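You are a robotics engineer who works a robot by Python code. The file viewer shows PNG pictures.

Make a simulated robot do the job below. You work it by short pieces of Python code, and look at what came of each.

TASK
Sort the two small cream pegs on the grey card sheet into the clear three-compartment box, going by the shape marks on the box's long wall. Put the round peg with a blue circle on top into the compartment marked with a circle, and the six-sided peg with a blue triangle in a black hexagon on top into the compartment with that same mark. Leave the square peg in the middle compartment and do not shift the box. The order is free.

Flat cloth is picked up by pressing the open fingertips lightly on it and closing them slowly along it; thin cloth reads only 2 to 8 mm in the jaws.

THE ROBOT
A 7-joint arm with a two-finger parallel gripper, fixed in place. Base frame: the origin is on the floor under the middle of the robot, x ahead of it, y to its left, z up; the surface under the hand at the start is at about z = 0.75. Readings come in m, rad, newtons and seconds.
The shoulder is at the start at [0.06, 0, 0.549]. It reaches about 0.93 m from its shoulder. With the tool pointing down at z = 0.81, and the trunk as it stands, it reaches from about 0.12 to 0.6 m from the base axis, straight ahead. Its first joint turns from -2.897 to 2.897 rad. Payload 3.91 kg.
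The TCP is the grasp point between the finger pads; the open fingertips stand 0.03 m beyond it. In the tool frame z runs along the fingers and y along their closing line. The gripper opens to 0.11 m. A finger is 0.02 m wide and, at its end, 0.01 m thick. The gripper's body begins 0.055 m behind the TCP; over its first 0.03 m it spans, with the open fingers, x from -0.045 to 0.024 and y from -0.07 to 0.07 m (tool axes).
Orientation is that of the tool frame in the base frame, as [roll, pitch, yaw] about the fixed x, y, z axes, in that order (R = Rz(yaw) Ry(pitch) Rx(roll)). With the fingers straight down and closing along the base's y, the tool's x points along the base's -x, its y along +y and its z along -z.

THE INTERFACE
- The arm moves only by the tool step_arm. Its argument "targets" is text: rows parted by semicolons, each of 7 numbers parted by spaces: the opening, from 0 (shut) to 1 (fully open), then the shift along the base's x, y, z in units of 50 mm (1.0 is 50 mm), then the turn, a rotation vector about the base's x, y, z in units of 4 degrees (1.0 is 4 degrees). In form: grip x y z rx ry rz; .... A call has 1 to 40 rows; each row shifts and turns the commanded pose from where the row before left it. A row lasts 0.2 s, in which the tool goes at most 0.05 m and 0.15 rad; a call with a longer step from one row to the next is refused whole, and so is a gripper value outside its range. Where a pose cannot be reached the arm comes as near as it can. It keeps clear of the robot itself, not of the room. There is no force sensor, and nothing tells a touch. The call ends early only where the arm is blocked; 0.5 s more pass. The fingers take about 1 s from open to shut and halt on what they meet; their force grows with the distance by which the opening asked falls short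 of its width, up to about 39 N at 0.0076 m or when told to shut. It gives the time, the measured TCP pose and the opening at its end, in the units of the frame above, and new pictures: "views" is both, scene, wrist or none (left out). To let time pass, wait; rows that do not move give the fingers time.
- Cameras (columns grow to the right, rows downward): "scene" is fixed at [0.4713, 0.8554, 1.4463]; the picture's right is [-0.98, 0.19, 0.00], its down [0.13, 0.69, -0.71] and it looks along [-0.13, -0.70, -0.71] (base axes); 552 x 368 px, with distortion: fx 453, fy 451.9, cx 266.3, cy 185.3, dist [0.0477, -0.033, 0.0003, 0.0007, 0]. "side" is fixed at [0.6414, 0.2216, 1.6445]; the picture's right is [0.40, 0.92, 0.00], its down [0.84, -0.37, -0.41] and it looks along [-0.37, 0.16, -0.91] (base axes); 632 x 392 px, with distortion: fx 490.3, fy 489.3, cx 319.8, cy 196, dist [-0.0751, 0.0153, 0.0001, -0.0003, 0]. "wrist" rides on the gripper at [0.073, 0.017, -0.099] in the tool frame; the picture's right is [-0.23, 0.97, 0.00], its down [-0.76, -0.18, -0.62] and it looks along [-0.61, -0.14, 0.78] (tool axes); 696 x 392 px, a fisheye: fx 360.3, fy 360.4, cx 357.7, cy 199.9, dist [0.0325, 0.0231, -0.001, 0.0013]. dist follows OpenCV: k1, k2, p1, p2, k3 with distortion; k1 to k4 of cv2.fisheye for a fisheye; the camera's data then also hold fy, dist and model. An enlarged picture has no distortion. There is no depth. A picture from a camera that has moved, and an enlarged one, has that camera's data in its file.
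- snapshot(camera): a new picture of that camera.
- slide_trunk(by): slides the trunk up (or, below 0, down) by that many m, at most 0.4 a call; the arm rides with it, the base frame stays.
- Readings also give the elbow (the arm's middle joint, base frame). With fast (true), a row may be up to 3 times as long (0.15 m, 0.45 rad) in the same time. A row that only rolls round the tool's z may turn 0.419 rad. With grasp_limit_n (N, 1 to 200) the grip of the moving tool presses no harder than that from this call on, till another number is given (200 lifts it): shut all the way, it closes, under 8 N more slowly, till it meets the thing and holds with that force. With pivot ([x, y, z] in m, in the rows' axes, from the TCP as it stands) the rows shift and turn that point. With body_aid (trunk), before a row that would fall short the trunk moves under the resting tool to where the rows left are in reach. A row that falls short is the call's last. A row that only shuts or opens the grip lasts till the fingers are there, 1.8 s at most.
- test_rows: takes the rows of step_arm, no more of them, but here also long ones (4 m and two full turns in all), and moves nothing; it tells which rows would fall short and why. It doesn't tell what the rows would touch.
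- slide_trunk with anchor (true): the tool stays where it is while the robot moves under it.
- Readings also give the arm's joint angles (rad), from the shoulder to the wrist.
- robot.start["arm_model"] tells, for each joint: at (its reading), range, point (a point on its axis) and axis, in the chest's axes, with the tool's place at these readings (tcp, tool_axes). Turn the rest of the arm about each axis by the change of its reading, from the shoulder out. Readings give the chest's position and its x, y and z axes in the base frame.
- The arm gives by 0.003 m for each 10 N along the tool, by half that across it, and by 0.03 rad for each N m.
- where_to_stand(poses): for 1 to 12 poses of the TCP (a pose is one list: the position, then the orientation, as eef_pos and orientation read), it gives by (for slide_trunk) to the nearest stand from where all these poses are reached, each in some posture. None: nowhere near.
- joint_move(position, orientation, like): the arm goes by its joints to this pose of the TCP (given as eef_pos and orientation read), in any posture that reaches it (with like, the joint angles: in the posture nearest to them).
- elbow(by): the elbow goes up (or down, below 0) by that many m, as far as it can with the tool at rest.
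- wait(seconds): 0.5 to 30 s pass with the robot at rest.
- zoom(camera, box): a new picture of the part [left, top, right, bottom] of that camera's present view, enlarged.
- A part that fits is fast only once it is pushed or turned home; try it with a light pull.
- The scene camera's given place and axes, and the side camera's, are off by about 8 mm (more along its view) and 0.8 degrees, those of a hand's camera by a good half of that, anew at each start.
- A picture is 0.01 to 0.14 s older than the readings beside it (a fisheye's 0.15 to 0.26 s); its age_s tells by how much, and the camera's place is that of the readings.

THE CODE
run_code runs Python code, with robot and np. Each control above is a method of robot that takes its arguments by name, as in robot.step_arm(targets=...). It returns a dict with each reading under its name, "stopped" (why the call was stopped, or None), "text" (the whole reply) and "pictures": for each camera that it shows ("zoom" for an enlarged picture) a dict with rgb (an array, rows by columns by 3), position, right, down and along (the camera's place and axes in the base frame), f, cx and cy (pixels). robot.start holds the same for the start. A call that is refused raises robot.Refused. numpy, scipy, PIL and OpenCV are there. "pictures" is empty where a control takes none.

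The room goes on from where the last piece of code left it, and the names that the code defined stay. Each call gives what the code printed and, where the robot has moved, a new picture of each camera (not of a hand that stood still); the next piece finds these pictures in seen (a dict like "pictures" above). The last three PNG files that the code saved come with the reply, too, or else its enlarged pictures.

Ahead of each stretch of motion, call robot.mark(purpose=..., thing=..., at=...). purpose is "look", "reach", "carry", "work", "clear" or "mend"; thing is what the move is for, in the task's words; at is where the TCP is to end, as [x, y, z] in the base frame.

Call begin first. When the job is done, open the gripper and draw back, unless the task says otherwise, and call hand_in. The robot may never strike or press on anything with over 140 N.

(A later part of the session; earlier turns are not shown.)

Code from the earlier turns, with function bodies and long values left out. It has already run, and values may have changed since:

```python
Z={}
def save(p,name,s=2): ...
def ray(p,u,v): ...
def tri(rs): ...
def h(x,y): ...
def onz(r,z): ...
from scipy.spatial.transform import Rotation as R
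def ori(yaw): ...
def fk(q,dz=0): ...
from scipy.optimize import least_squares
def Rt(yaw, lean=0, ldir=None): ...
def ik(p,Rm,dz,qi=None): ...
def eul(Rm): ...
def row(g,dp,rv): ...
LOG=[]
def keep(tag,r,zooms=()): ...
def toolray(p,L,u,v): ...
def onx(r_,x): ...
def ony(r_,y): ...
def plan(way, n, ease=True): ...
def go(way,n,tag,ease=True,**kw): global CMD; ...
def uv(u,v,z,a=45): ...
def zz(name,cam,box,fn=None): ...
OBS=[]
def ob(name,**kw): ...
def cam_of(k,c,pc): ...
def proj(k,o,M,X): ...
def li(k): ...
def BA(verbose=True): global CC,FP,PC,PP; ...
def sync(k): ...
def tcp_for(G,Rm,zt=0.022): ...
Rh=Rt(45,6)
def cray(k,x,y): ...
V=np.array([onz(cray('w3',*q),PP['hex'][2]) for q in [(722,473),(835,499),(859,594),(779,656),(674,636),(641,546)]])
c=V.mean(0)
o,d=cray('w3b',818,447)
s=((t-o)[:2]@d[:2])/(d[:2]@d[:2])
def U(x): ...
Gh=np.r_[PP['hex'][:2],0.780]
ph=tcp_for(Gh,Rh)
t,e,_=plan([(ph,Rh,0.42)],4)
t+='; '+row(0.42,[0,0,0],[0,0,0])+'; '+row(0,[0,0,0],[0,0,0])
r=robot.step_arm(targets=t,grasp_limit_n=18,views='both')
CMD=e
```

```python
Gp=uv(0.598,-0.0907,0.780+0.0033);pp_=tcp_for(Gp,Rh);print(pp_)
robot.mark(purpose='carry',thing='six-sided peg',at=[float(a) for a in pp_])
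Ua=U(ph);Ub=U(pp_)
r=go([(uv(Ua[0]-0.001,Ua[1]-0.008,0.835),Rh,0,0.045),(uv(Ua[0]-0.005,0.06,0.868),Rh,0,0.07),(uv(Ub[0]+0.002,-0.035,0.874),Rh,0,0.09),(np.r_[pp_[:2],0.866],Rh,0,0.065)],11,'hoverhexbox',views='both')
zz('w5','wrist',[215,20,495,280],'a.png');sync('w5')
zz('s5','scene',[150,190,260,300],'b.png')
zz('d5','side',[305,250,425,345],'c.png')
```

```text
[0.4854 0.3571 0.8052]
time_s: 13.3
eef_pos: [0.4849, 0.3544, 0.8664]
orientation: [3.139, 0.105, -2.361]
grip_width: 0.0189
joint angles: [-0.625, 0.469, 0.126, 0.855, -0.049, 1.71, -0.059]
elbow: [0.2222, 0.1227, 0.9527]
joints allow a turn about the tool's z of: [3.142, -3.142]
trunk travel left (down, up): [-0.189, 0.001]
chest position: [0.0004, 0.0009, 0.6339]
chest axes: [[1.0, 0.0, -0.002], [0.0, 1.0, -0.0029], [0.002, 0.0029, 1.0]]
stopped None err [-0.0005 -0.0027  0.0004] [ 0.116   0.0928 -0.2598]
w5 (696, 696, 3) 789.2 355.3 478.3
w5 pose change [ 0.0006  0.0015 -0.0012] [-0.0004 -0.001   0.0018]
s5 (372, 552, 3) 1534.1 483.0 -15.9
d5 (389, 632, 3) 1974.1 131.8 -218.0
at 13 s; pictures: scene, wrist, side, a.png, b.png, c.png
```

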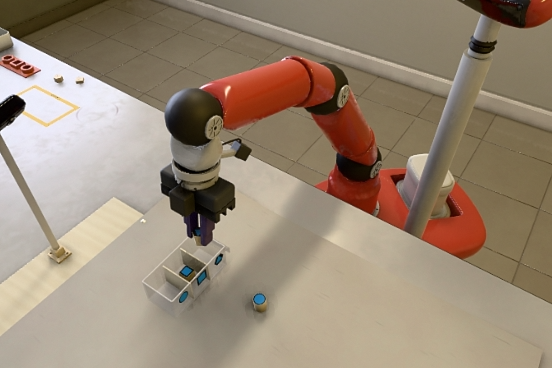

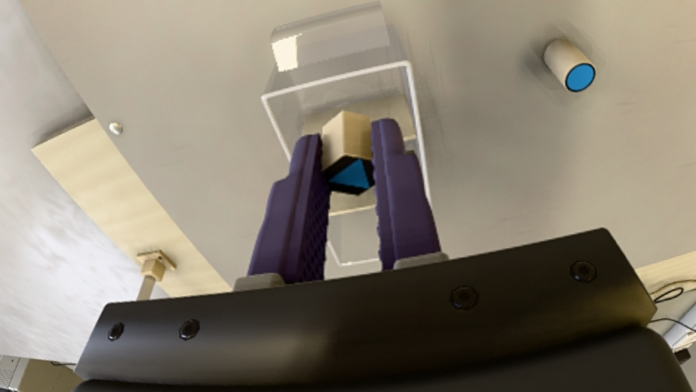

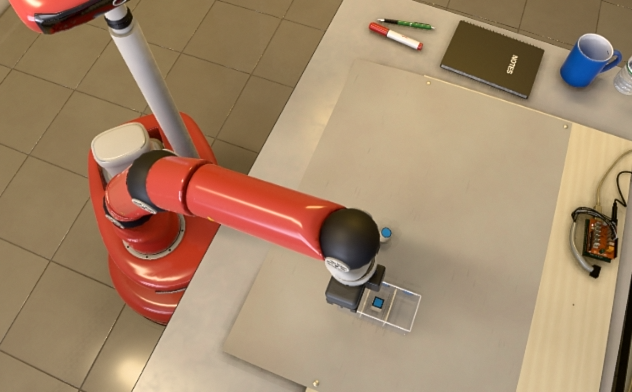

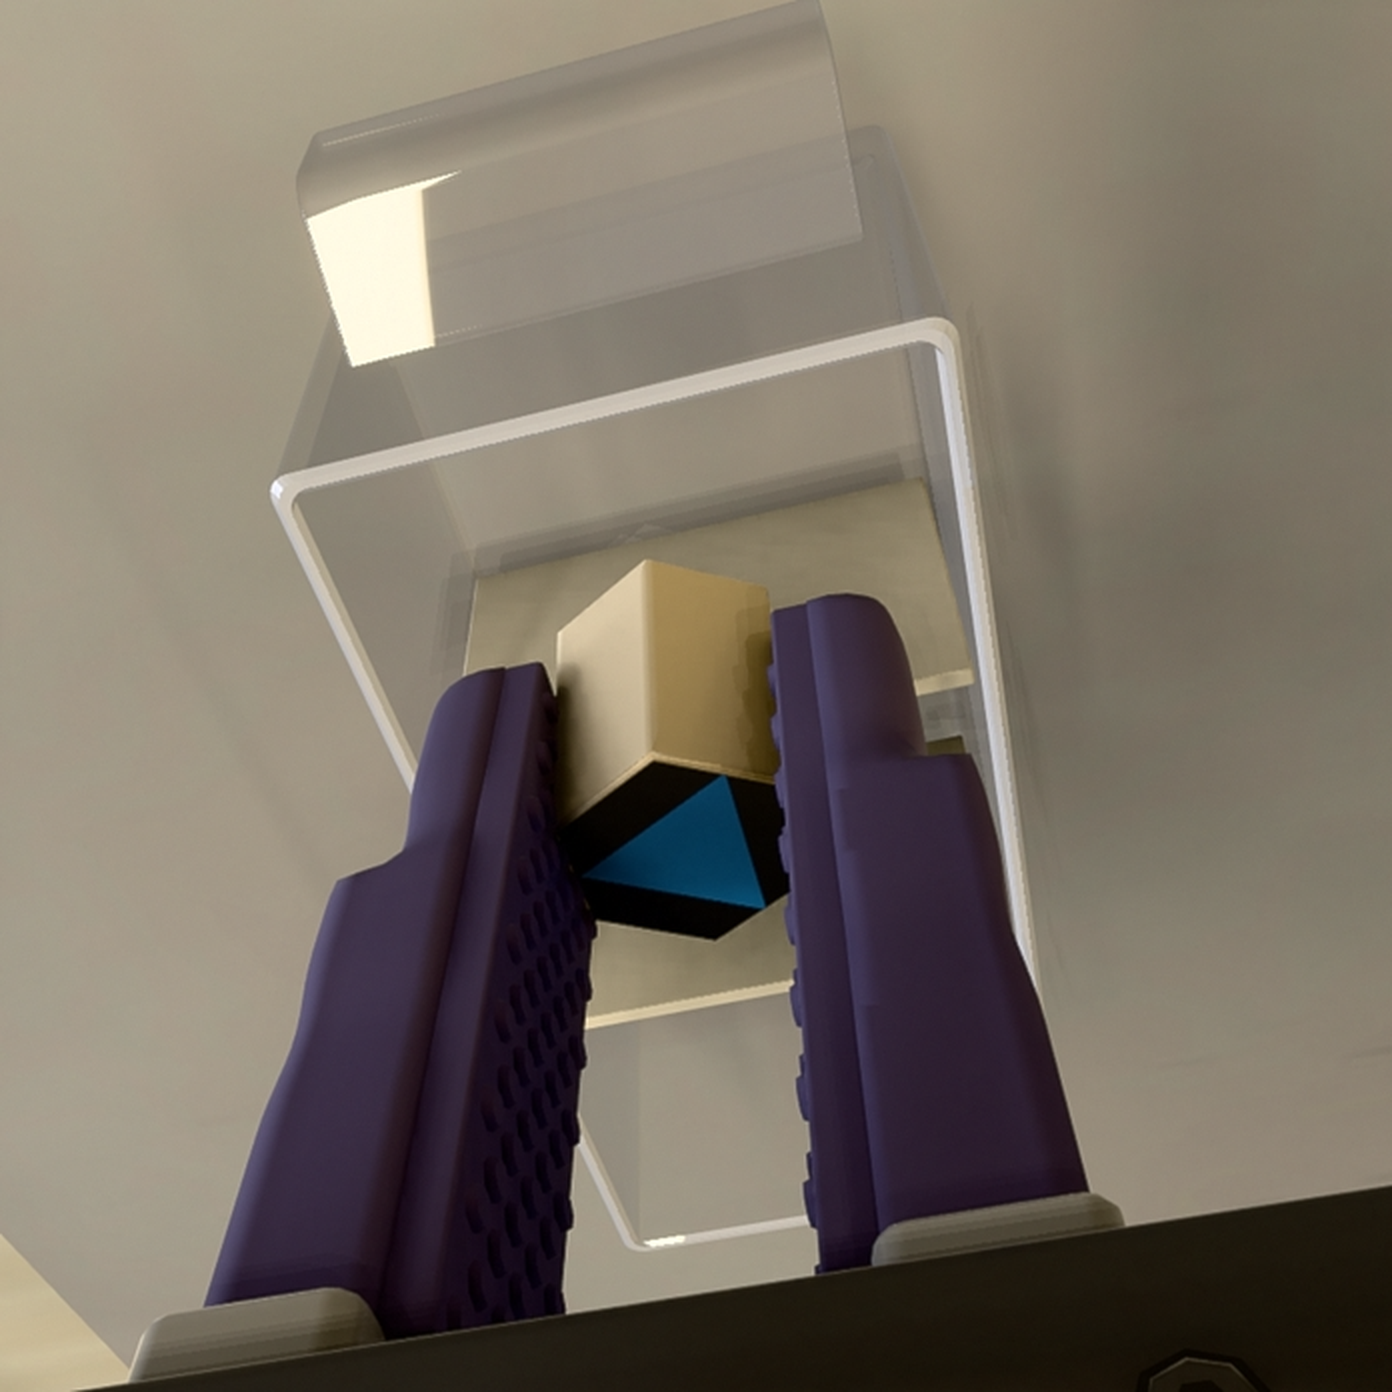

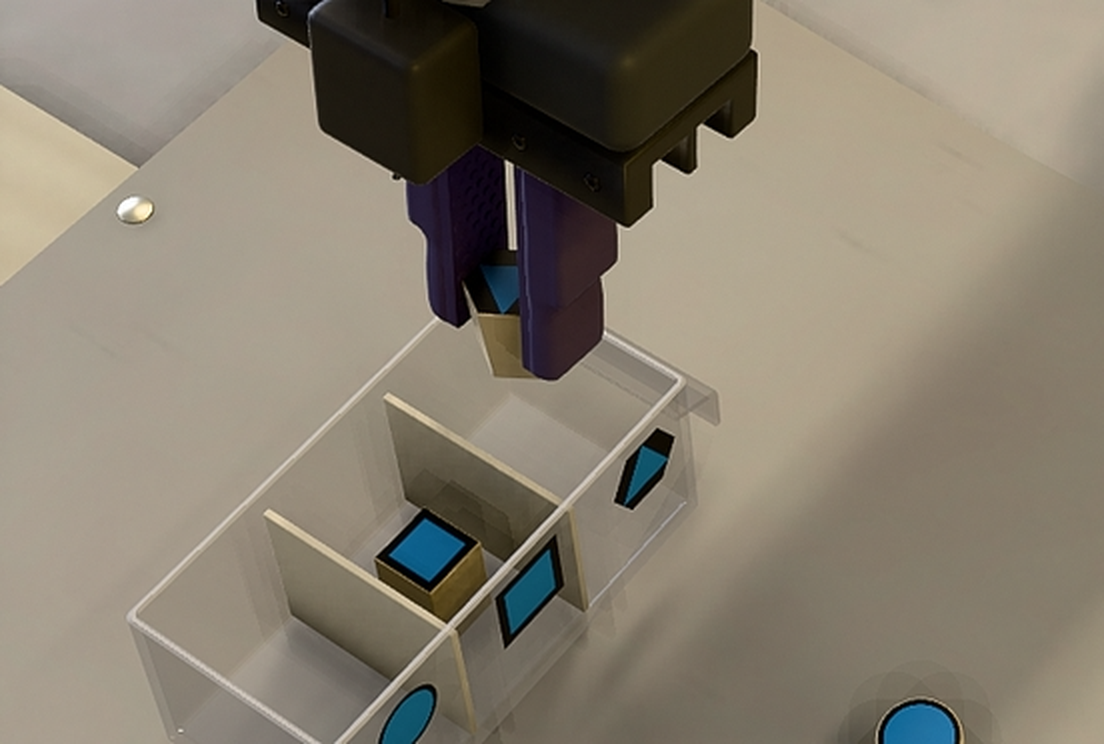

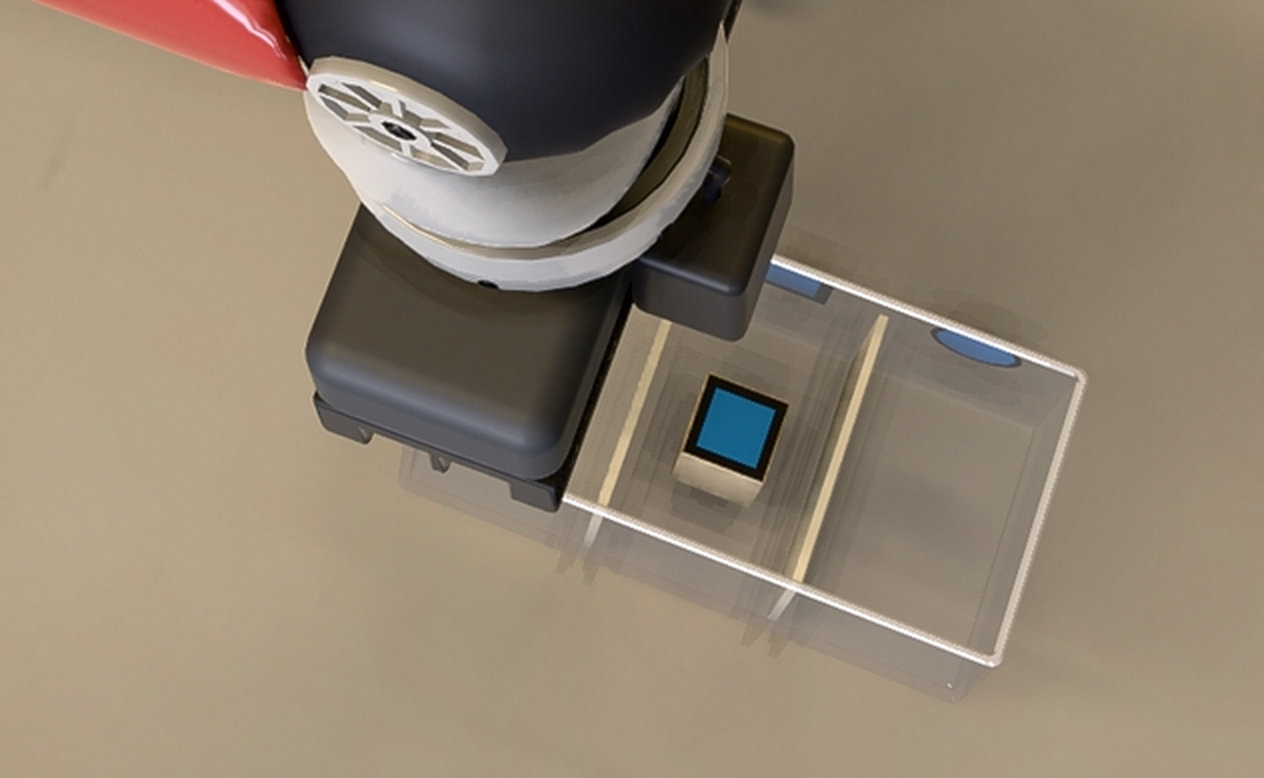

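```python
ob('rhm',w5=(947,331),s5=(685,381));ob('rhf',w5=(283,489));ob('rcf',w5=(636,1245),s5=(131,618),d5=(996,661));ob('rcm',d5=(1083,375))
ob('F_Rn',w5=(773,611),w4=(832,456));ob('F_Ln',w5=(542,662),w4=(518,527));ob('F_Lf',s5=(459,327));ob('F_Rf',s5=(523,370))
ob('dhm_bot',w5=(921,478));ob('boxbot_hm',w5=(880,126))
BA()
def tool_now(i=-1):
    L=LOG[i];e=PC[i];return L['p']+e[:3],R.from_rotvec(e[3:]).as_matrix()@L['R']
p_,R_=tool_now()
print('tcp',p_,U(p_),'cmd',U(CMD['p']),'grasp tcp',tool_now(4)[0])
for y in (-1,1):
    for x in (-1,1):
        print(U(p_+R_@np.array([x*0.01,y*(0.0095+0.0007+0.009),0.03])),U(p_+R_@np.array([x*0.01,y*(0.0095+0.0007+0.014),-0.012])))
for nm,q in dict(inR=(953,450),inL=(351,600),inN=(620,417)).items(): print(nm,U(onz(cray('w5',*q),PP['rhm'][2])))
```

```text
cost 77.6482456267992 
 [[ 0.0003 -0.0006  0.0127  0.0002  0.0008 -0.0104]
 [ 0.0071 -0.0033 -0.0082  0.0022 -0.0071  0.005 ]
 [ 0.0018 -0.0023  0.0023 -0.0038  0.001   0.0042]] [-0.0002  0.001  -0.0001]
[[ 0.0001 -0.0007  0.0002  0.0002 -0.0001 -0.0007]
 [ 0.0008 -0.0002 -0.0005 -0.0008  0.0005 -0.0008]
 [ 0.0002  0.     -0.0002  0.0005 -0.0019 -0.0013]
 [-0.0001  0.0003 -0.0004 -0.0008  0.0001 -0.0003]
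 [-0.      0.     -0.     -0.     -0.     -0.    ]
 [-0.0021  0.0006  0.0013  0.0019  0.0009  0.0012]]
T_s1 [-0.0064  0.0162 -0.0497] uv [0.0069 0.016 ] sd [0.0005 0.0005 0.001 ]
T_s2 [ 0.0047  0.0162 -0.0497] uv [0.0148 0.0082] sd [0.0005 0.0005 0.001 ]
board [0.6547 0.158  0.7607] uv [ 0.5746 -0.3512] sd [0.0009 0.0006 0.0013]
boxbot_cm [0.5404 0.4561 0.7612] uv [ 0.7046 -0.0596] sd [0.0007 0.0005 0.0011]
boxbot_hm [0.4483 0.3645 0.7621] uv [ 0.5748 -0.0593] sd [0.0005 0.0004 0.0009]
card [0.4785 0.1065 0.7713] uv [ 0.4137 -0.263 ] sd [0.0005 0.001  0.0022]
dcf [0.5545 0.3819 0.8084] uv [ 0.6621 -0.1221] sd [0.0006 0.0004 0.001 ]
dcm [0.5107 0.4251 0.8085] uv [ 0.6617 -0.0606] sd [0.0005 0.0004 0.0009]
dcm_bot [0.5106 0.425  0.7642] uv [ 0.6616 -0.0605] sd [0.0006 0.0005 0.001 ]
dhf [0.5237 0.3512 0.8084] uv [ 0.6186 -0.1219] sd [0.0005 0.0004 0.0009]
dhm [0.4799 0.3945 0.8082] uv [ 0.6183 -0.0604] sd [0.0005 0.0004 0.0009]
dhm_bot [0.4801 0.3939 0.7642] uv [ 0.6181 -0.0609] sd [0.0005 0.0004 0.0009]
hex [0.3396 0.5248 0.7889] uv [0.6112 0.131 ] sd [0.0005 0.0005 0.001 ]
hexbot [0.3305 0.5151 0.763 ] uv [0.5979 0.1305] sd [0.0005 0.0005 0.001 ]
hexbot2 [0.3415 0.5119 0.763 ] uv [0.6034 0.1205] sd [0.0005 0.0005 0.001 ]
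hextopv [0.3318 0.5164 0.7893] uv [0.5998 0.1305] sd [0.0005 0.0005 0.001 ]
pin [0.595  0.2348 0.7621] uv [ 0.5868 -0.2547] sd [0.0006 0.0005 0.0012]
rcf [0.5854 0.4114 0.8153] uv [ 0.7048 -0.1231] sd [0.0005 0.0004 0.001 ]
rcm [0.5404 0.4561 0.8154] uv [ 0.7046 -0.0596] sd [0.0005 0.0005 0.001 ]
rhf [0.4938 0.3199 0.8154] uv [ 0.5754 -0.123 ] sd [0.0004 0.0003 0.0009]
rhm [0.4486 0.3649 0.816 ] uv [ 0.5752 -0.0592] sd [0.0004 0.0003 0.0009]
round [0.4042 0.4607 0.789 ] uv [0.6115 0.04  ] sd [0.0004 0.0004 0.0009]
sqcf [0.5297 0.3882 0.792 ] uv [ 0.649 -0.1  ] sd [0.0005 0.0004 0.001 ]
sqcm [0.5169 0.4006 0.7924] uv [ 0.6488 -0.0823] sd [0.0005 0.0004 0.001 ]
[('F_Rf', 'w2', array([ 0.9, -4.8])), ('rhm', 'w3b', array([1.3, 1.4])), ('F_Rn', 'w4', array([-2.5,  1.5])), ('F_Lf', 's5', array([4.8, 2.9])), ('F_Rf', 's5', array([5.1, 0.6]))]
tcp [0.4834 0.3565 0.8665] [ 0.5939 -0.0898] cmd [ 0.5957 -0.0907] grasp tcp [0.3375 0.5222 0.8011]
[ 0.607  -0.1089] [ 0.6025 -0.114 ]
[ 0.5871 -0.1088] [ 0.5826 -0.114 ]
[ 0.6071 -0.0705] [ 0.6026 -0.0656]
[ 0.5872 -0.0704] [ 0.5827 -0.0656]
inR [ 0.5869 -0.0602]
inL [ 0.588  -0.1213]
inN [ 0.576  -0.0898]
at 13 s; pictures: none, as the robot has not moved
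```

```python
old=dict(Z['w5']);
zz('w5','wrist',[215,20,495,280],'a.png');sync('w5')
zz('s5','scene',[150,190,260,300],'b.png')
print(old['position'],Z['w5']['position'],LOG[-1]['p'],U(LOG[-1]['p']))
```

```text
w5 (696, 696, 3) 789.2 355.3 478.3
w5 pose change [0. 0. 0.] [0. 0. 0.]
s5 (372, 552, 3) 1534.1 483.0 -15.9
[0.4143 0.3099 0.9571] [0.4143 0.3099 0.9571] [0.4855 0.3559 0.8652] [ 0.595  -0.0917]
at 13 s; pictures: a.png, b.png
```

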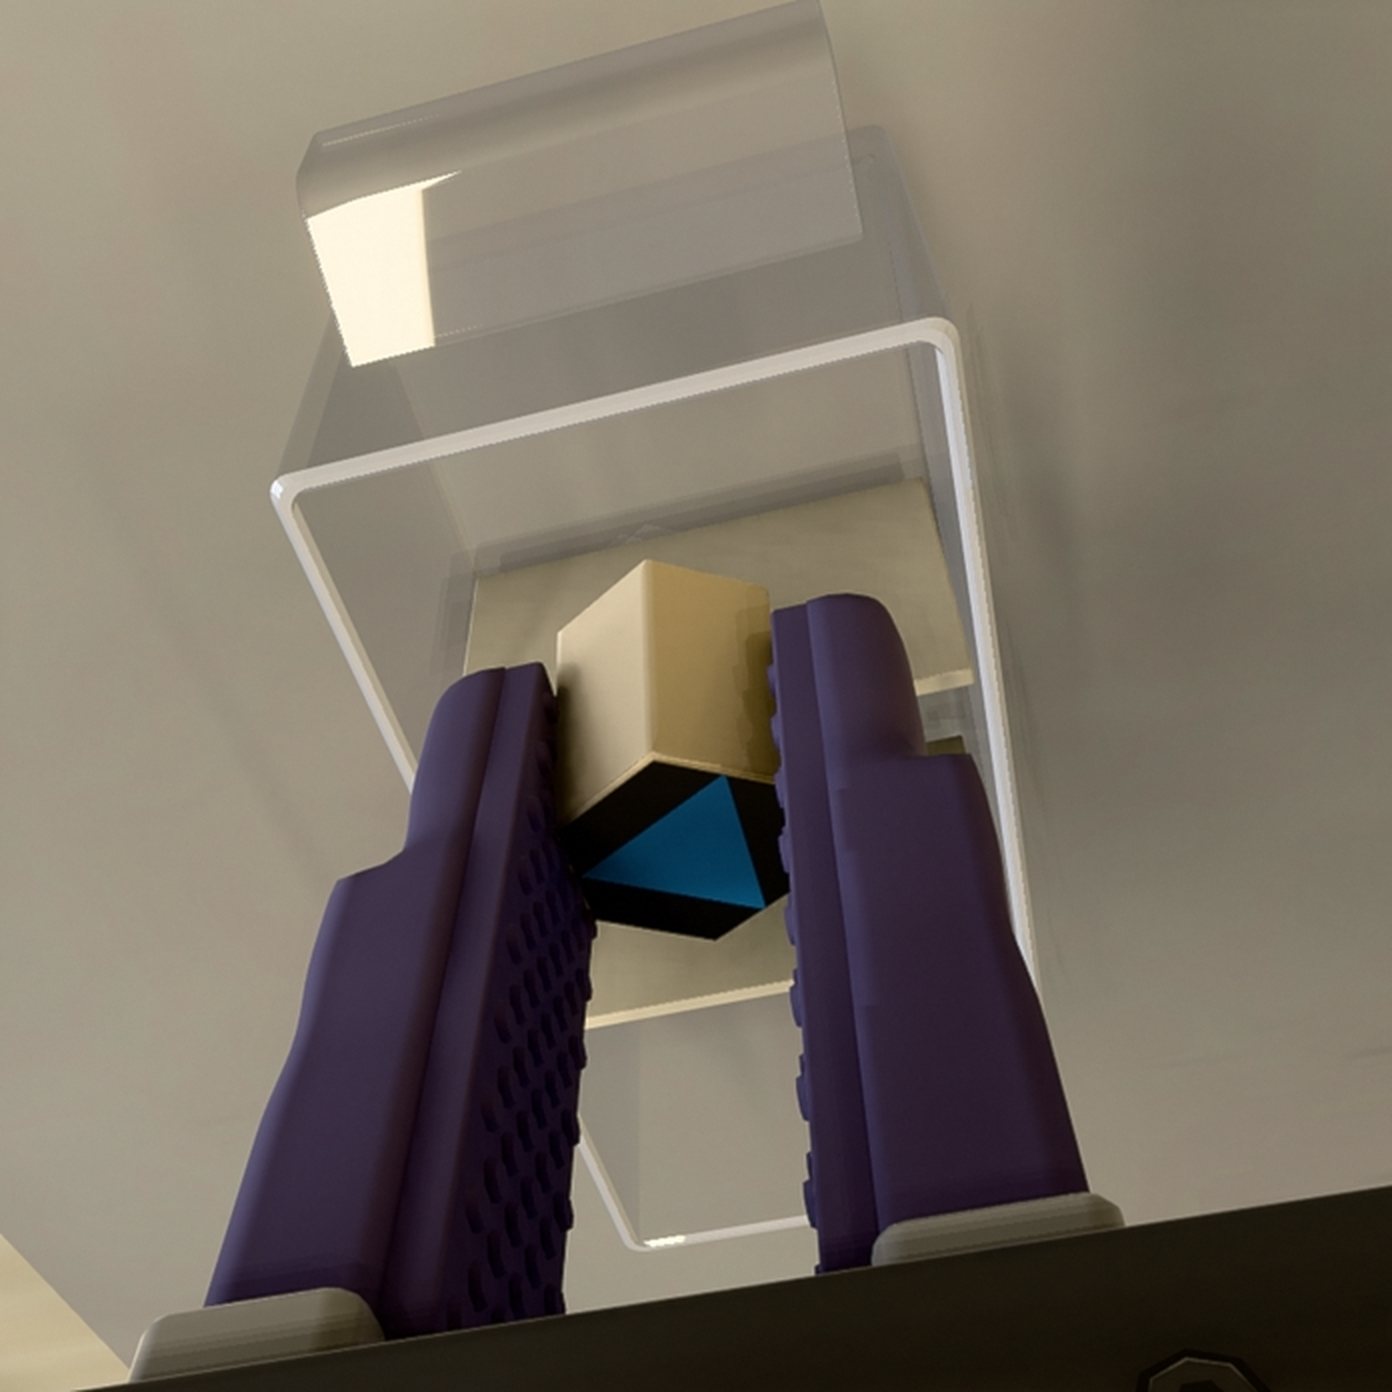

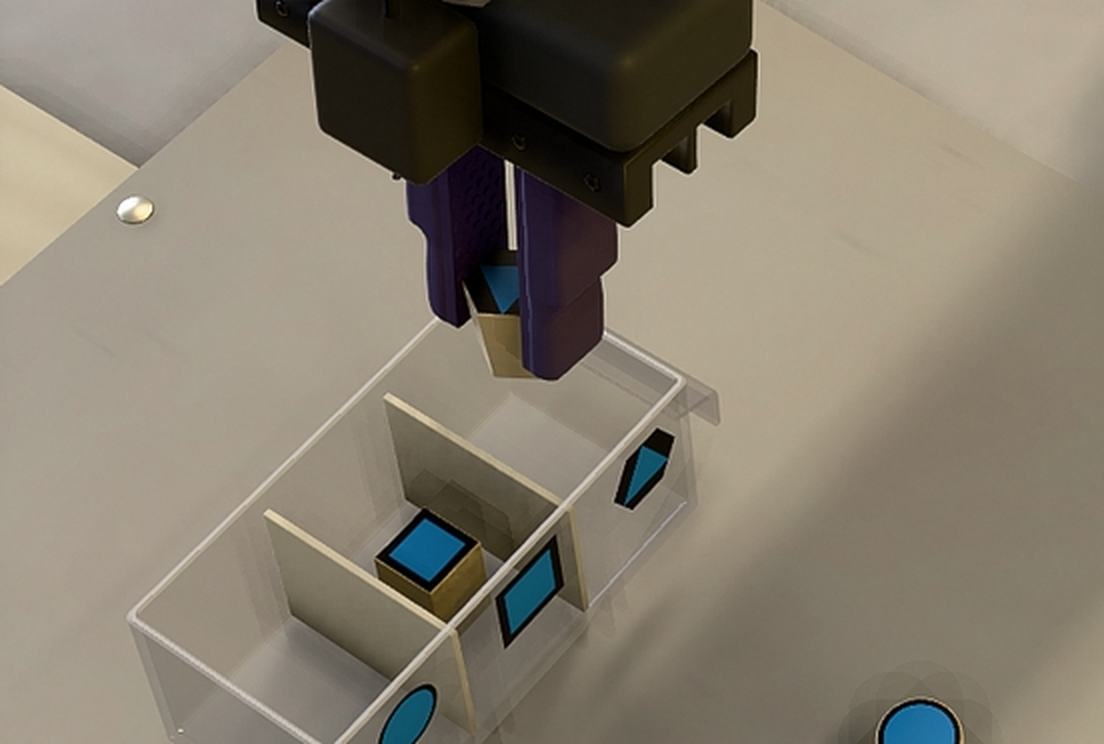

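```python
def BA():
    global CC,PC,PP,FP,PW
    names=sorted({n for n,_,_ in OBS if not n.startswith('F_')})
    X0=[]
    for n in names:
        if n.startswith('T_'): X0.append([0,0.017,-0.05])
        else: X0.append(tri([ray(Z[k],*q) for m,k,q in OBS if m==n])[0])
    nl=len(LOG);LI={k:li(k) for _,k,_ in OBS}
    sw=np.array([[1e-5]*6 if (L['tag']=='start' or L.get('settled')) else [.002]*3+[.003]*3 for L in LOG])
    def unpack(x): return x[:18].reshape(3,6),x[18:21],x[21:21+6*nl].reshape(nl,6),dict(zip(names,x[21+12*nl:].reshape(-1,3))),x[21+6*nl:21+12*nl].reshape(nl,6)
    def f(x,det=False):
        c,fp,pc,X,pw=unpack(x);res=[];D=[]
        E={k:(None if LI[k] is None else pc[LI[k]]+(pw[LI[k]] if Z[k]['cam']=='wrist' else 0)) for k in LI}
        cams={k:cam_of(k,c,E[k]) for k in LI}
        ER={k:R.from_rotvec(E[k][3:]).as_matrix() for k in LI if E[k] is not None}
        for n,k,q in OBS:
            if n[:2] in('F_','T_'):
                L=Z[k]['L'];e=E[k]
                if n[0]=='F':
                    s=1 if n[2]=='R' else -1
                    t=np.array([(1 if n[3]=='n' else -1)*(0.01+fp[0]),s*(L['w']/2+fp[1]),0.03+fp[2]])
                else: t=X[n]+np.array([0,L['w']/2,0])
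                W=L['p']+e[:3]+ER[k]@L['R']@t
            else: W=X[n]
            e_=proj(k,*cams[k],W)-q;res+=list(e_/1.0);D.append((n,k,e_))
        if det: return D
        for i in (0,1): res+=list(c[i]/np.array([.005,.005,.008,.01,.01,.01]))
        res+=list(c[2]/np.array([.003,.003,.004,.006,.006,.006]))
        res+=list(fp/np.array([.0005,.0005,.0008]))
        res+=list((pc/np.array([.0005]*3+[.002]*3)).ravel());res+=list((pw/sw).ravel())
        return np.array(res)
    s=least_squares(f,np.r_[np.zeros(21+12*nl),np.array(X0).ravel()],x_scale=0.001,loss='soft_l1',f_scale=2)
    CC,FP,PC,PP,PW=unpack(s.x)
    print('cost',s.cost,'\n',CC,FP);print(PC);print(PW)
    for n in names:
        x=PP[n];print(n,x,'uv',U(x))
    print([(n,k,e.round(1)) for n,k,e in f(s.x,True) if np.linalg.norm(e)>1.8])
def cray(k,x,y):
    i=li(k);e=None
    if i is not None and i<len(PC): e=PC[i]+(PW[i] if Z[k]['cam']=='wrist' else 0)
    o,M=cam_of(k,CC,e);u,v=h(x,y);p=Z[k]
    d=M@np.array([(u-p['cx'])/p['f'],(v-p['cy'])/p['f'],1]);return o,d/np.linalg.norm(d)
OBS[:]=[o for o in OBS if not(o[0]=='F_Rf' and o[1]=='w2')]
BA()
p_,R_=tool_now();print('tcp',p_,U(p_),'cmd',U(CMD['p']))
for nm,q in dict(inR=(953,450),inL=(351,600),inN=(620,417)).items(): print(nm,U(onz(cray('w5',*q),PP['rhm'][2])))
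for nm,q in dict(inR=(917,450),inL=(403,600),inN=(620,411),inR2=(1005,960),inL2=(600,1025),inF=(850,1092)).items(): print(nm,U(onz(cray('w2',*q),PP['rhm'][2])))
```

```text
cost 30.20640504498774 
 [[ 0.0009 -0.0011  0.0142 -0.001   0.0002 -0.0101]
 [ 0.0049 -0.0024 -0.0059  0.0033 -0.0038  0.0036]
 [ 0.0014 -0.002   0.0015 -0.0035  0.0033  0.0053]] [-0.0002  0.0012 -0.0002]
[[-0.0001 -0.0002  0.0002  0.0003 -0.0002  0.0001]
 [ 0.0004  0.0001 -0.0004 -0.0005  0.0003 -0.0004]
 [-0.0001  0.0001 -0.0001  0.0012 -0.0001  0.0002]
 [-0.0001  0.0004 -0.0002 -0.0007  0.     -0.0007]
 [ 0.     -0.      0.      0.     -0.      0.    ]
 [-0.0001 -0.0004  0.0005  0.0003 -0.0003  0.0002]]
[[ 0.     -0.      0.     -0.     -0.     -0.    ]
 [ 0.      0.0001 -0.      0.     -0.      0.    ]
 [ 0.0015  0.0015 -0.002   0.0018 -0.0006 -0.0004]
 [ 0.0012  0.0008 -0.0007 -0.0017 -0.0001 -0.0011]
 [ 0.     -0.      0.      0.     -0.      0.    ]
 [-0.0019  0.0026  0.0001  0.0012 -0.0004  0.0009]]
T_s1 [-0.0064  0.0165 -0.0492] uv [0.0071 0.0162]
T_s2 [ 0.0046  0.0164 -0.0493] uv [0.0149 0.0083]
board [0.6543 0.1589 0.7611] uv [ 0.5751 -0.3503]
boxbot_cm [0.54   0.4566 0.7618] uv [ 0.7048 -0.059 ]
boxbot_hm [0.4481 0.3656 0.7629] uv [ 0.5754 -0.0584]
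card [0.4779 0.1064 0.7701] uv [ 0.4132 -0.2627]
dcf [0.5538 0.3828 0.8089] uv [ 0.6622 -0.1209]
dcm [0.5104 0.4257 0.8089] uv [ 0.6619 -0.0599]
dcm_bot [0.5103 0.4256 0.7648] uv [ 0.6618 -0.0599]
dhf [0.5231 0.3523 0.8089] uv [ 0.619  -0.1208]
dhm [0.4797 0.3953 0.8087] uv [ 0.6187 -0.0597]
dhm_bot [0.4797 0.3949 0.765 ] uv [ 0.6184 -0.06  ]
hex [0.34   0.5252 0.7897] uv [0.6118 0.1309]
hexbot [0.331  0.5155 0.764 ] uv [0.5986 0.1304]
hexbot2 [0.342  0.5123 0.7639] uv [0.604  0.1204]
hextopv [0.3324 0.5168 0.7901] uv [0.6005 0.1304]
pin [0.5946 0.236  0.7626] uv [ 0.5873 -0.2535]
rcf [0.5848 0.4121 0.8156] uv [ 0.7049 -0.1221]
rcm [0.5399 0.4566 0.8157] uv [ 0.7047 -0.0589]
rhf [0.4935 0.3211 0.8158] uv [ 0.576  -0.1219]
rhm [0.4484 0.3658 0.8165] uv [ 0.5758 -0.0584]
round [0.4043 0.4613 0.7897] uv [0.6121 0.0403]
sqcf [0.5292 0.389  0.7924] uv [ 0.6493 -0.0991]
sqcm [0.5165 0.4014 0.7928] uv [ 0.6491 -0.0814]
[('F_Lf', 's5', array([-0.3,  1.8]))]
tcp [0.4855 0.3554 0.8657] [ 0.5946 -0.092 ] cmd [ 0.5957 -0.0907]
inR [ 0.5874 -0.0593]
inL [ 0.5885 -0.1201]
inN [ 0.5765 -0.0888]
inR [ 0.589  -0.0596]
inL [ 0.594  -0.1207]
inN [ 0.5764 -0.0896]
inR2 [ 0.6773 -0.0599]
inL2 [ 0.6759 -0.1209]
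inF [ 0.703  -0.0876]
at 13 s; pictures: none, as the robot has not moved
```

```python
Gp=uv(0.5985,-0.0900,0.780+0.0028);pp_=tcp_for(Gp,Rh);print(pp_,U(pp_))
robot.mark(purpose='carry',thing='six-sided peg',at=[float(a) for a in pp_])
r=go([(np.r_[pp_[:2],0.845],Rh,0,0.021),(np.r_[pp_[:2],0.812],Rh,0,0.033),(pp_,Rh,0,0.014)],7,'placehex',views='both')
zz('w6','wrist',[215,60,495,290],'a.png');sync('w6')
zz('s6','scene',[150,205,260,305],'b.png');print(U(LOG[-1]['p']))
```

```text
[0.4852 0.3579 0.8047] [ 0.5962 -0.09  ]
time_s: 15.2
eef_pos: [0.4828, 0.357, 0.807]
orientation: [3.14, 0.105, -2.357]
grip_width: 0.0189
joint angles: [-0.614, 0.415, 0.127, 1.121, -0.044, 1.499, -0.054]
elbow: [0.2127, 0.1132, 0.9614]
joints allow a turn about the tool's z of: [3.316, -3.142]
trunk travel left (down, up): [-0.189, 0.001]
chest position: [0.0003, 0.0009, 0.6339]
chest axes: [[1.0, 0.0, -0.0018], [0.0, 1.0, -0.0029], [0.0018, 0.0029, 1.0]]
stopped None err [-0.0024 -0.0009  0.0023] [ 0.0755  0.0528 -0.0366]
w6 (696, 696, 3) 815.2 355.3 412.9
w6 pose change [ 0.0019 -0.0011 -0.0015] [ 0.0007  0.0011 -0.0017]
s6 (372, 552, 3) 1687.7 503.8 -73.4
[ 0.5944 -0.091 ]
at 15 s; pictures: scene, wrist, side, a.png, b.png
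```

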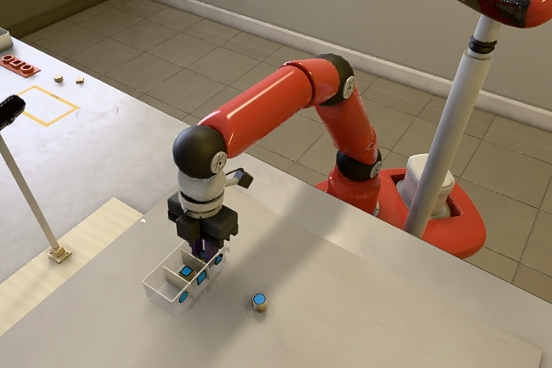

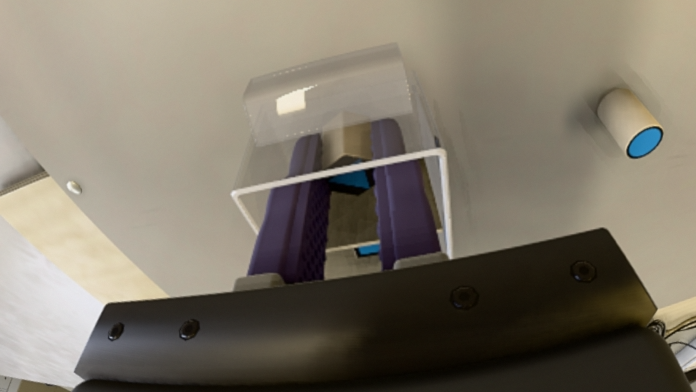

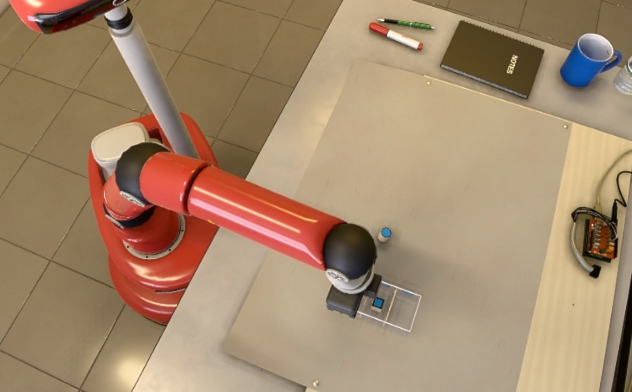

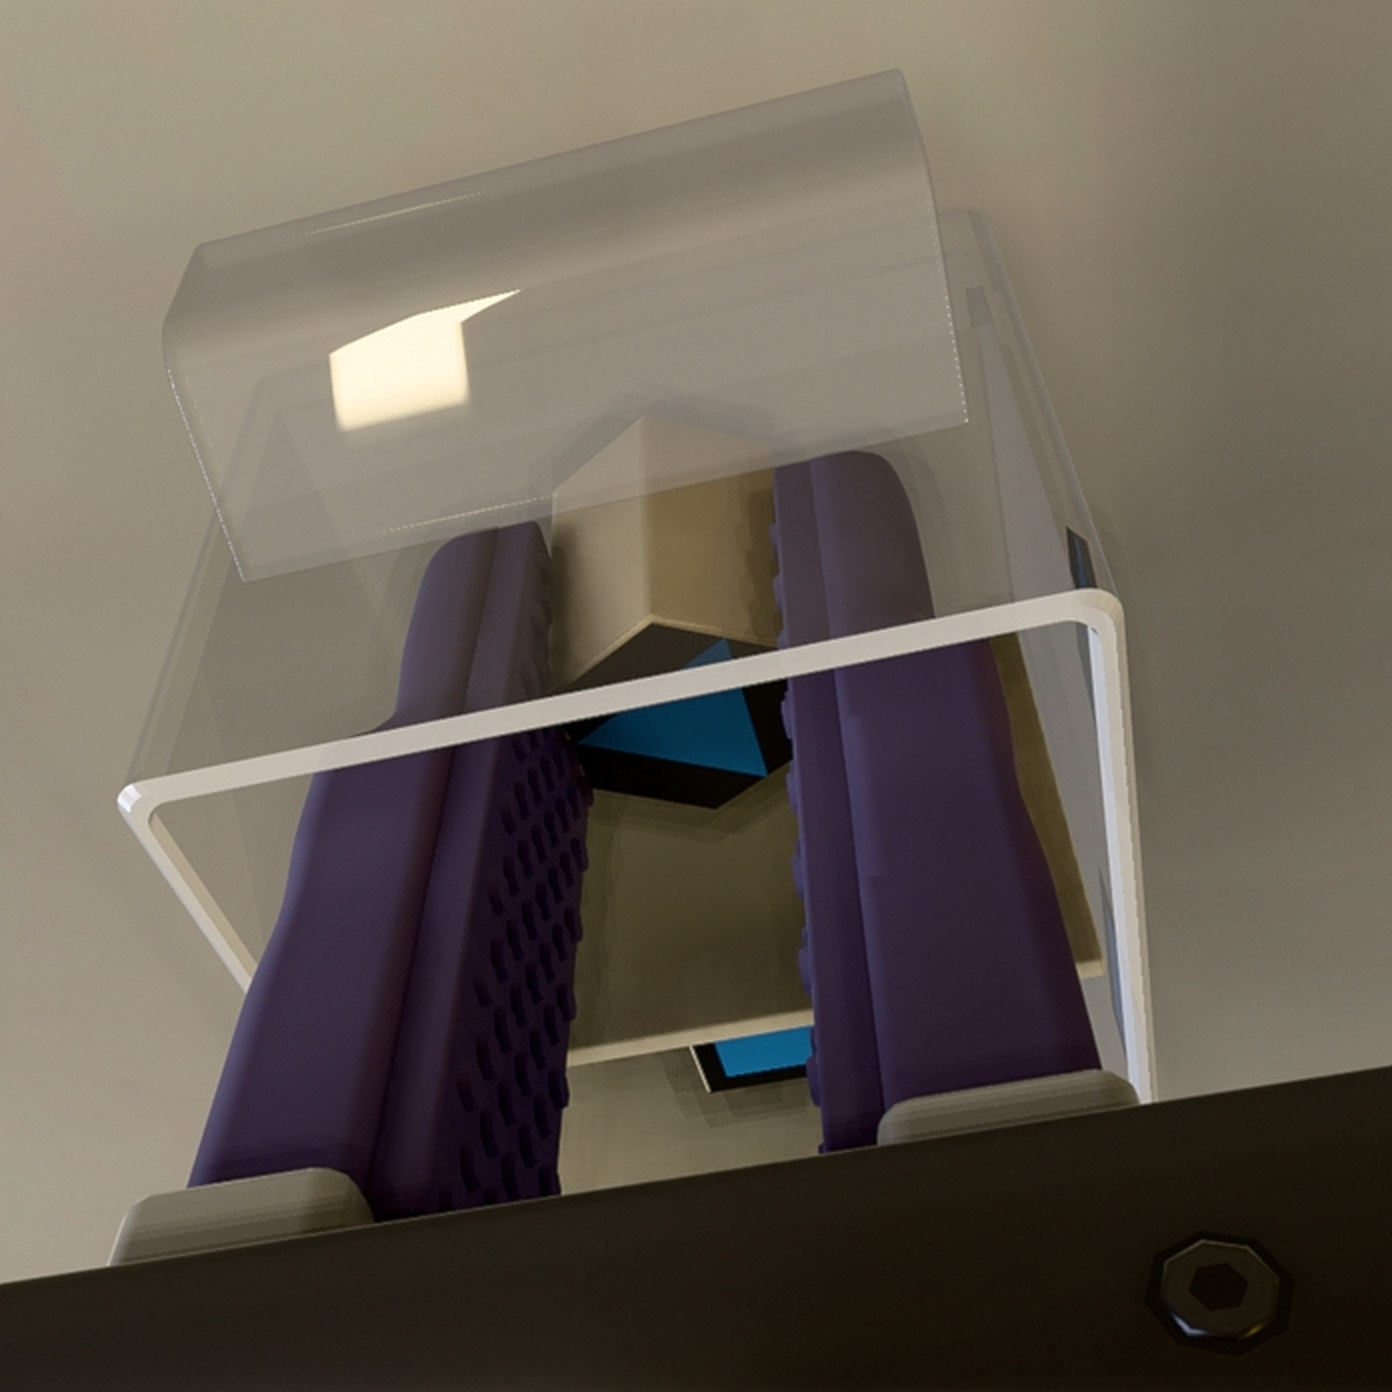

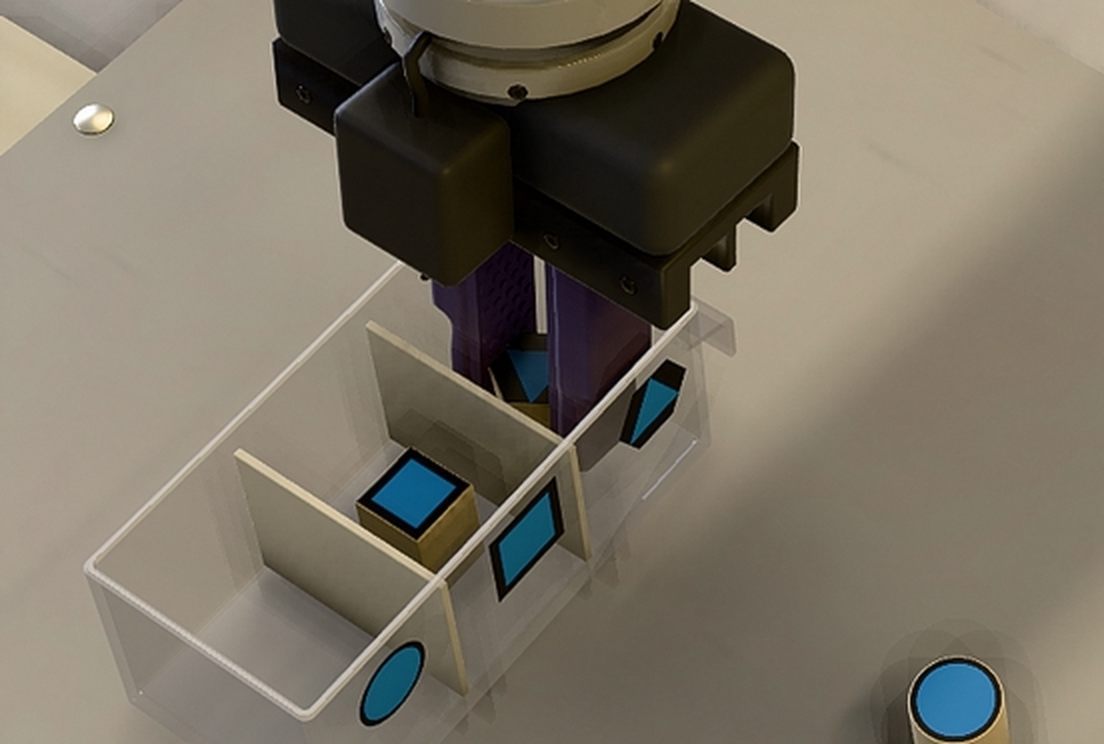

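```python
qn=np.array(r['joint angles'])
print(fk(qn,0.085)[0],r['eef_pos'])
for gz in (0.783,0.80,0.815,0.83,0.845,0.85):
    out=[]
    for lean in (6,8,10,12,14,16,18,20):
        Rm=Rt(45,lean);p=tcp_for(uv(0.687,-0.09,gz),Rm)
        q,e,rr=ik(p,Rm,0.085,qn)
        tr=robot.test_rows(targets=row(0,p-CMD['p'],R.from_matrix(Rm@CMD['R'].T).as_rotvec()))['text']
        out.append('%d:q4=%.2f,q6=%.2f,e=%.3f,%s'%(lean,q[3],q[5],e,'ok' if 'every' in tr else 'NO'))
    print(gz,' | '.join(out))
```

```text
[0.4825 0.3542 0.8088] [0.4828, 0.357, 0.807]
0.783 6:q4=0.21,q6=1.89,e=0.002,ok | 8:q4=0.43,q6=1.75,e=0.000,ok | 10:q4=0.57,q6=1.65,e=0.000,ok | 12:q4=0.67,q6=1.57,e=0.000,ok | 14:q4=0.76,q6=1.49,e=0.000,ok | 16:q4=0.83,q6=1.42,e=0.000,ok | 18:q4=0.89,q6=1.36,e=0.000,ok | 20:q4=0.96,q6=1.29,e=0.000,ok
0.8 6:q4=0.21,q6=1.90,e=0.008,NO | 8:q4=0.21,q6=1.88,e=0.003,NO | 10:q4=0.39,q6=1.77,e=0.000,ok | 12:q4=0.55,q6=1.65,e=0.000,ok | 14:q4=0.65,q6=1.57,e=0.000,ok | 16:q4=0.74,q6=1.49,e=0.000,ok | 18:q4=0.81,q6=1.42,e=0.000,ok | 20:q4=0.88,q6=1.35,e=0.000,ok
0.815 6:q4=0.21,q6=1.91,e=0.014,NO | 8:q4=0.21,q6=1.89,e=0.009,NO | 10:q4=0.21,q6=1.87,e=0.004,NO | 12:q4=0.35,q6=1.77,e=0.000,ok | 14:q4=0.53,q6=1.65,e=0.000,ok | 16:q4=0.64,q6=1.56,e=0.000,ok | 18:q4=0.73,q6=1.48,e=0.000,ok | 20:q4=0.81,q6=1.41,e=0.000,ok
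0.83 6:q4=0.21,q6=1.92,e=0.020,NO | 8:q4=0.21,q6=1.90,e=0.015,NO | 10:q4=0.21,q6=1.88,e=0.010,NO | 12:q4=0.21,q6=1.85,e=0.005,NO | 14:q4=0.30,q6=1.78,e=0.000,ok | 16:q4=0.51,q6=1.64,e=0.000,ok | 18:q4=0.63,q6=1.55,e=0.000,ok | 20:q4=0.72,q6=1.47,e=0.000,ok
0.845 6:q4=0.21,q6=1.93,e=0.027,NO | 8:q4=0.21,q6=1.91,e=0.021,NO | 10:q4=0.21,q6=1.88,e=0.016,NO | 12:q4=0.21,q6=1.86,e=0.011,NO | 14:q4=0.21,q6=1.84,e=0.006,NO | 16:q4=0.21,q6=1.81,e=0.000,ok | 18:q4=0.49,q6=1.64,e=0.000,ok | 20:q4=0.61,q6=1.55,e=0.000,ok
0.85 6:q4=0.21,q6=1.93,e=0.029,NO | 8:q4=0.21,q6=1.91,e=0.024,NO | 10:q4=0.21,q6=1.89,e=0.018,NO | 12:q4=0.21,q6=1.86,e=0.013,NO | 14:q4=0.21,q6=1.84,e=0.008,NO | 16:q4=0.21,q6=1.82,e=0.003,ok | 18:q4=0.42,q6=1.68,e=0.000,ok | 20:q4=0.57,q6=1.58,e=0.000,ok
at 15 s; pictures: scene, wrist, side
```

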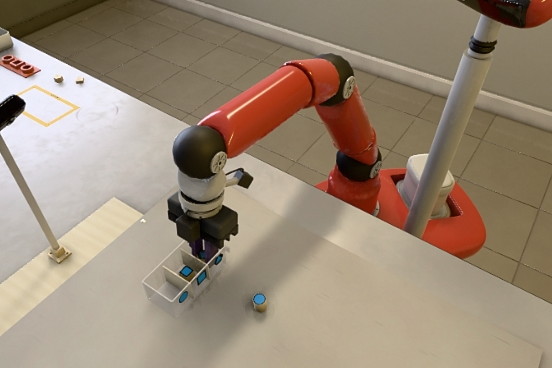

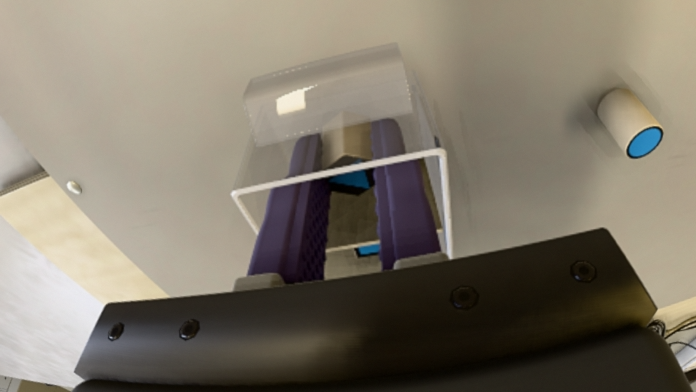

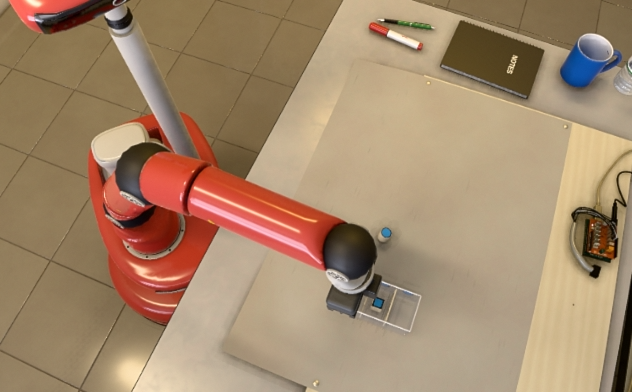

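```python
g=0.0245/0.11
CMD['g']=g
pup=np.r_[pp_[:2],0.860]
t,e,_=plan([(pup,Rh,g)],5)
t=row(g,[0,0,0],[0,0,0])+'; '+row(g,[0,0,0],[0,0,0])+'; '+t
print(robot.test_rows(targets=t)['text'])
robot.mark(purpose='clear',thing='six-sided peg',at=[float(a) for a in pup])
r=robot.step_arm(targets=t,views='both');CMD=e;keep('outhex',r);print(r['text'],r['stopped'])
zz('w7','wrist',[215,20,495,280],'a.png');sync('w7')
zz('s7','scene',[135,220,245,320],'b.png')
```

```text
every row is in reach
time_s: 17.1
eef_pos: [0.4839, 0.3574, 0.8625]
orientation: [3.14, 0.103, -2.357]
grip_width: 0.0246
joint angles: [-0.627, 0.463, 0.131, 0.88, -0.052, 1.693, -0.052]
elbow: [0.2221, 0.1216, 0.9509]
joints allow a turn about the tool's z of: [3.142, -3.142]
trunk travel left (down, up): [-0.189, 0.001]
chest position: [0.0003, 0.001, 0.6339]
chest axes: [[1.0, 0.0, -0.0019], [0.0, 1.0, -0.003], [0.0019, 0.003, 1.0]] None
w7 (696, 696, 3) 789.2 355.3 478.3
w7 pose change [-0.0003 -0.0005 -0.0025] [-0.0002 -0.0002 -0.0012]
s7 (372, 552, 3) 1690.4 559.6 -129.5
at 17 s; pictures: scene, wrist, side, a.png, b.png
```

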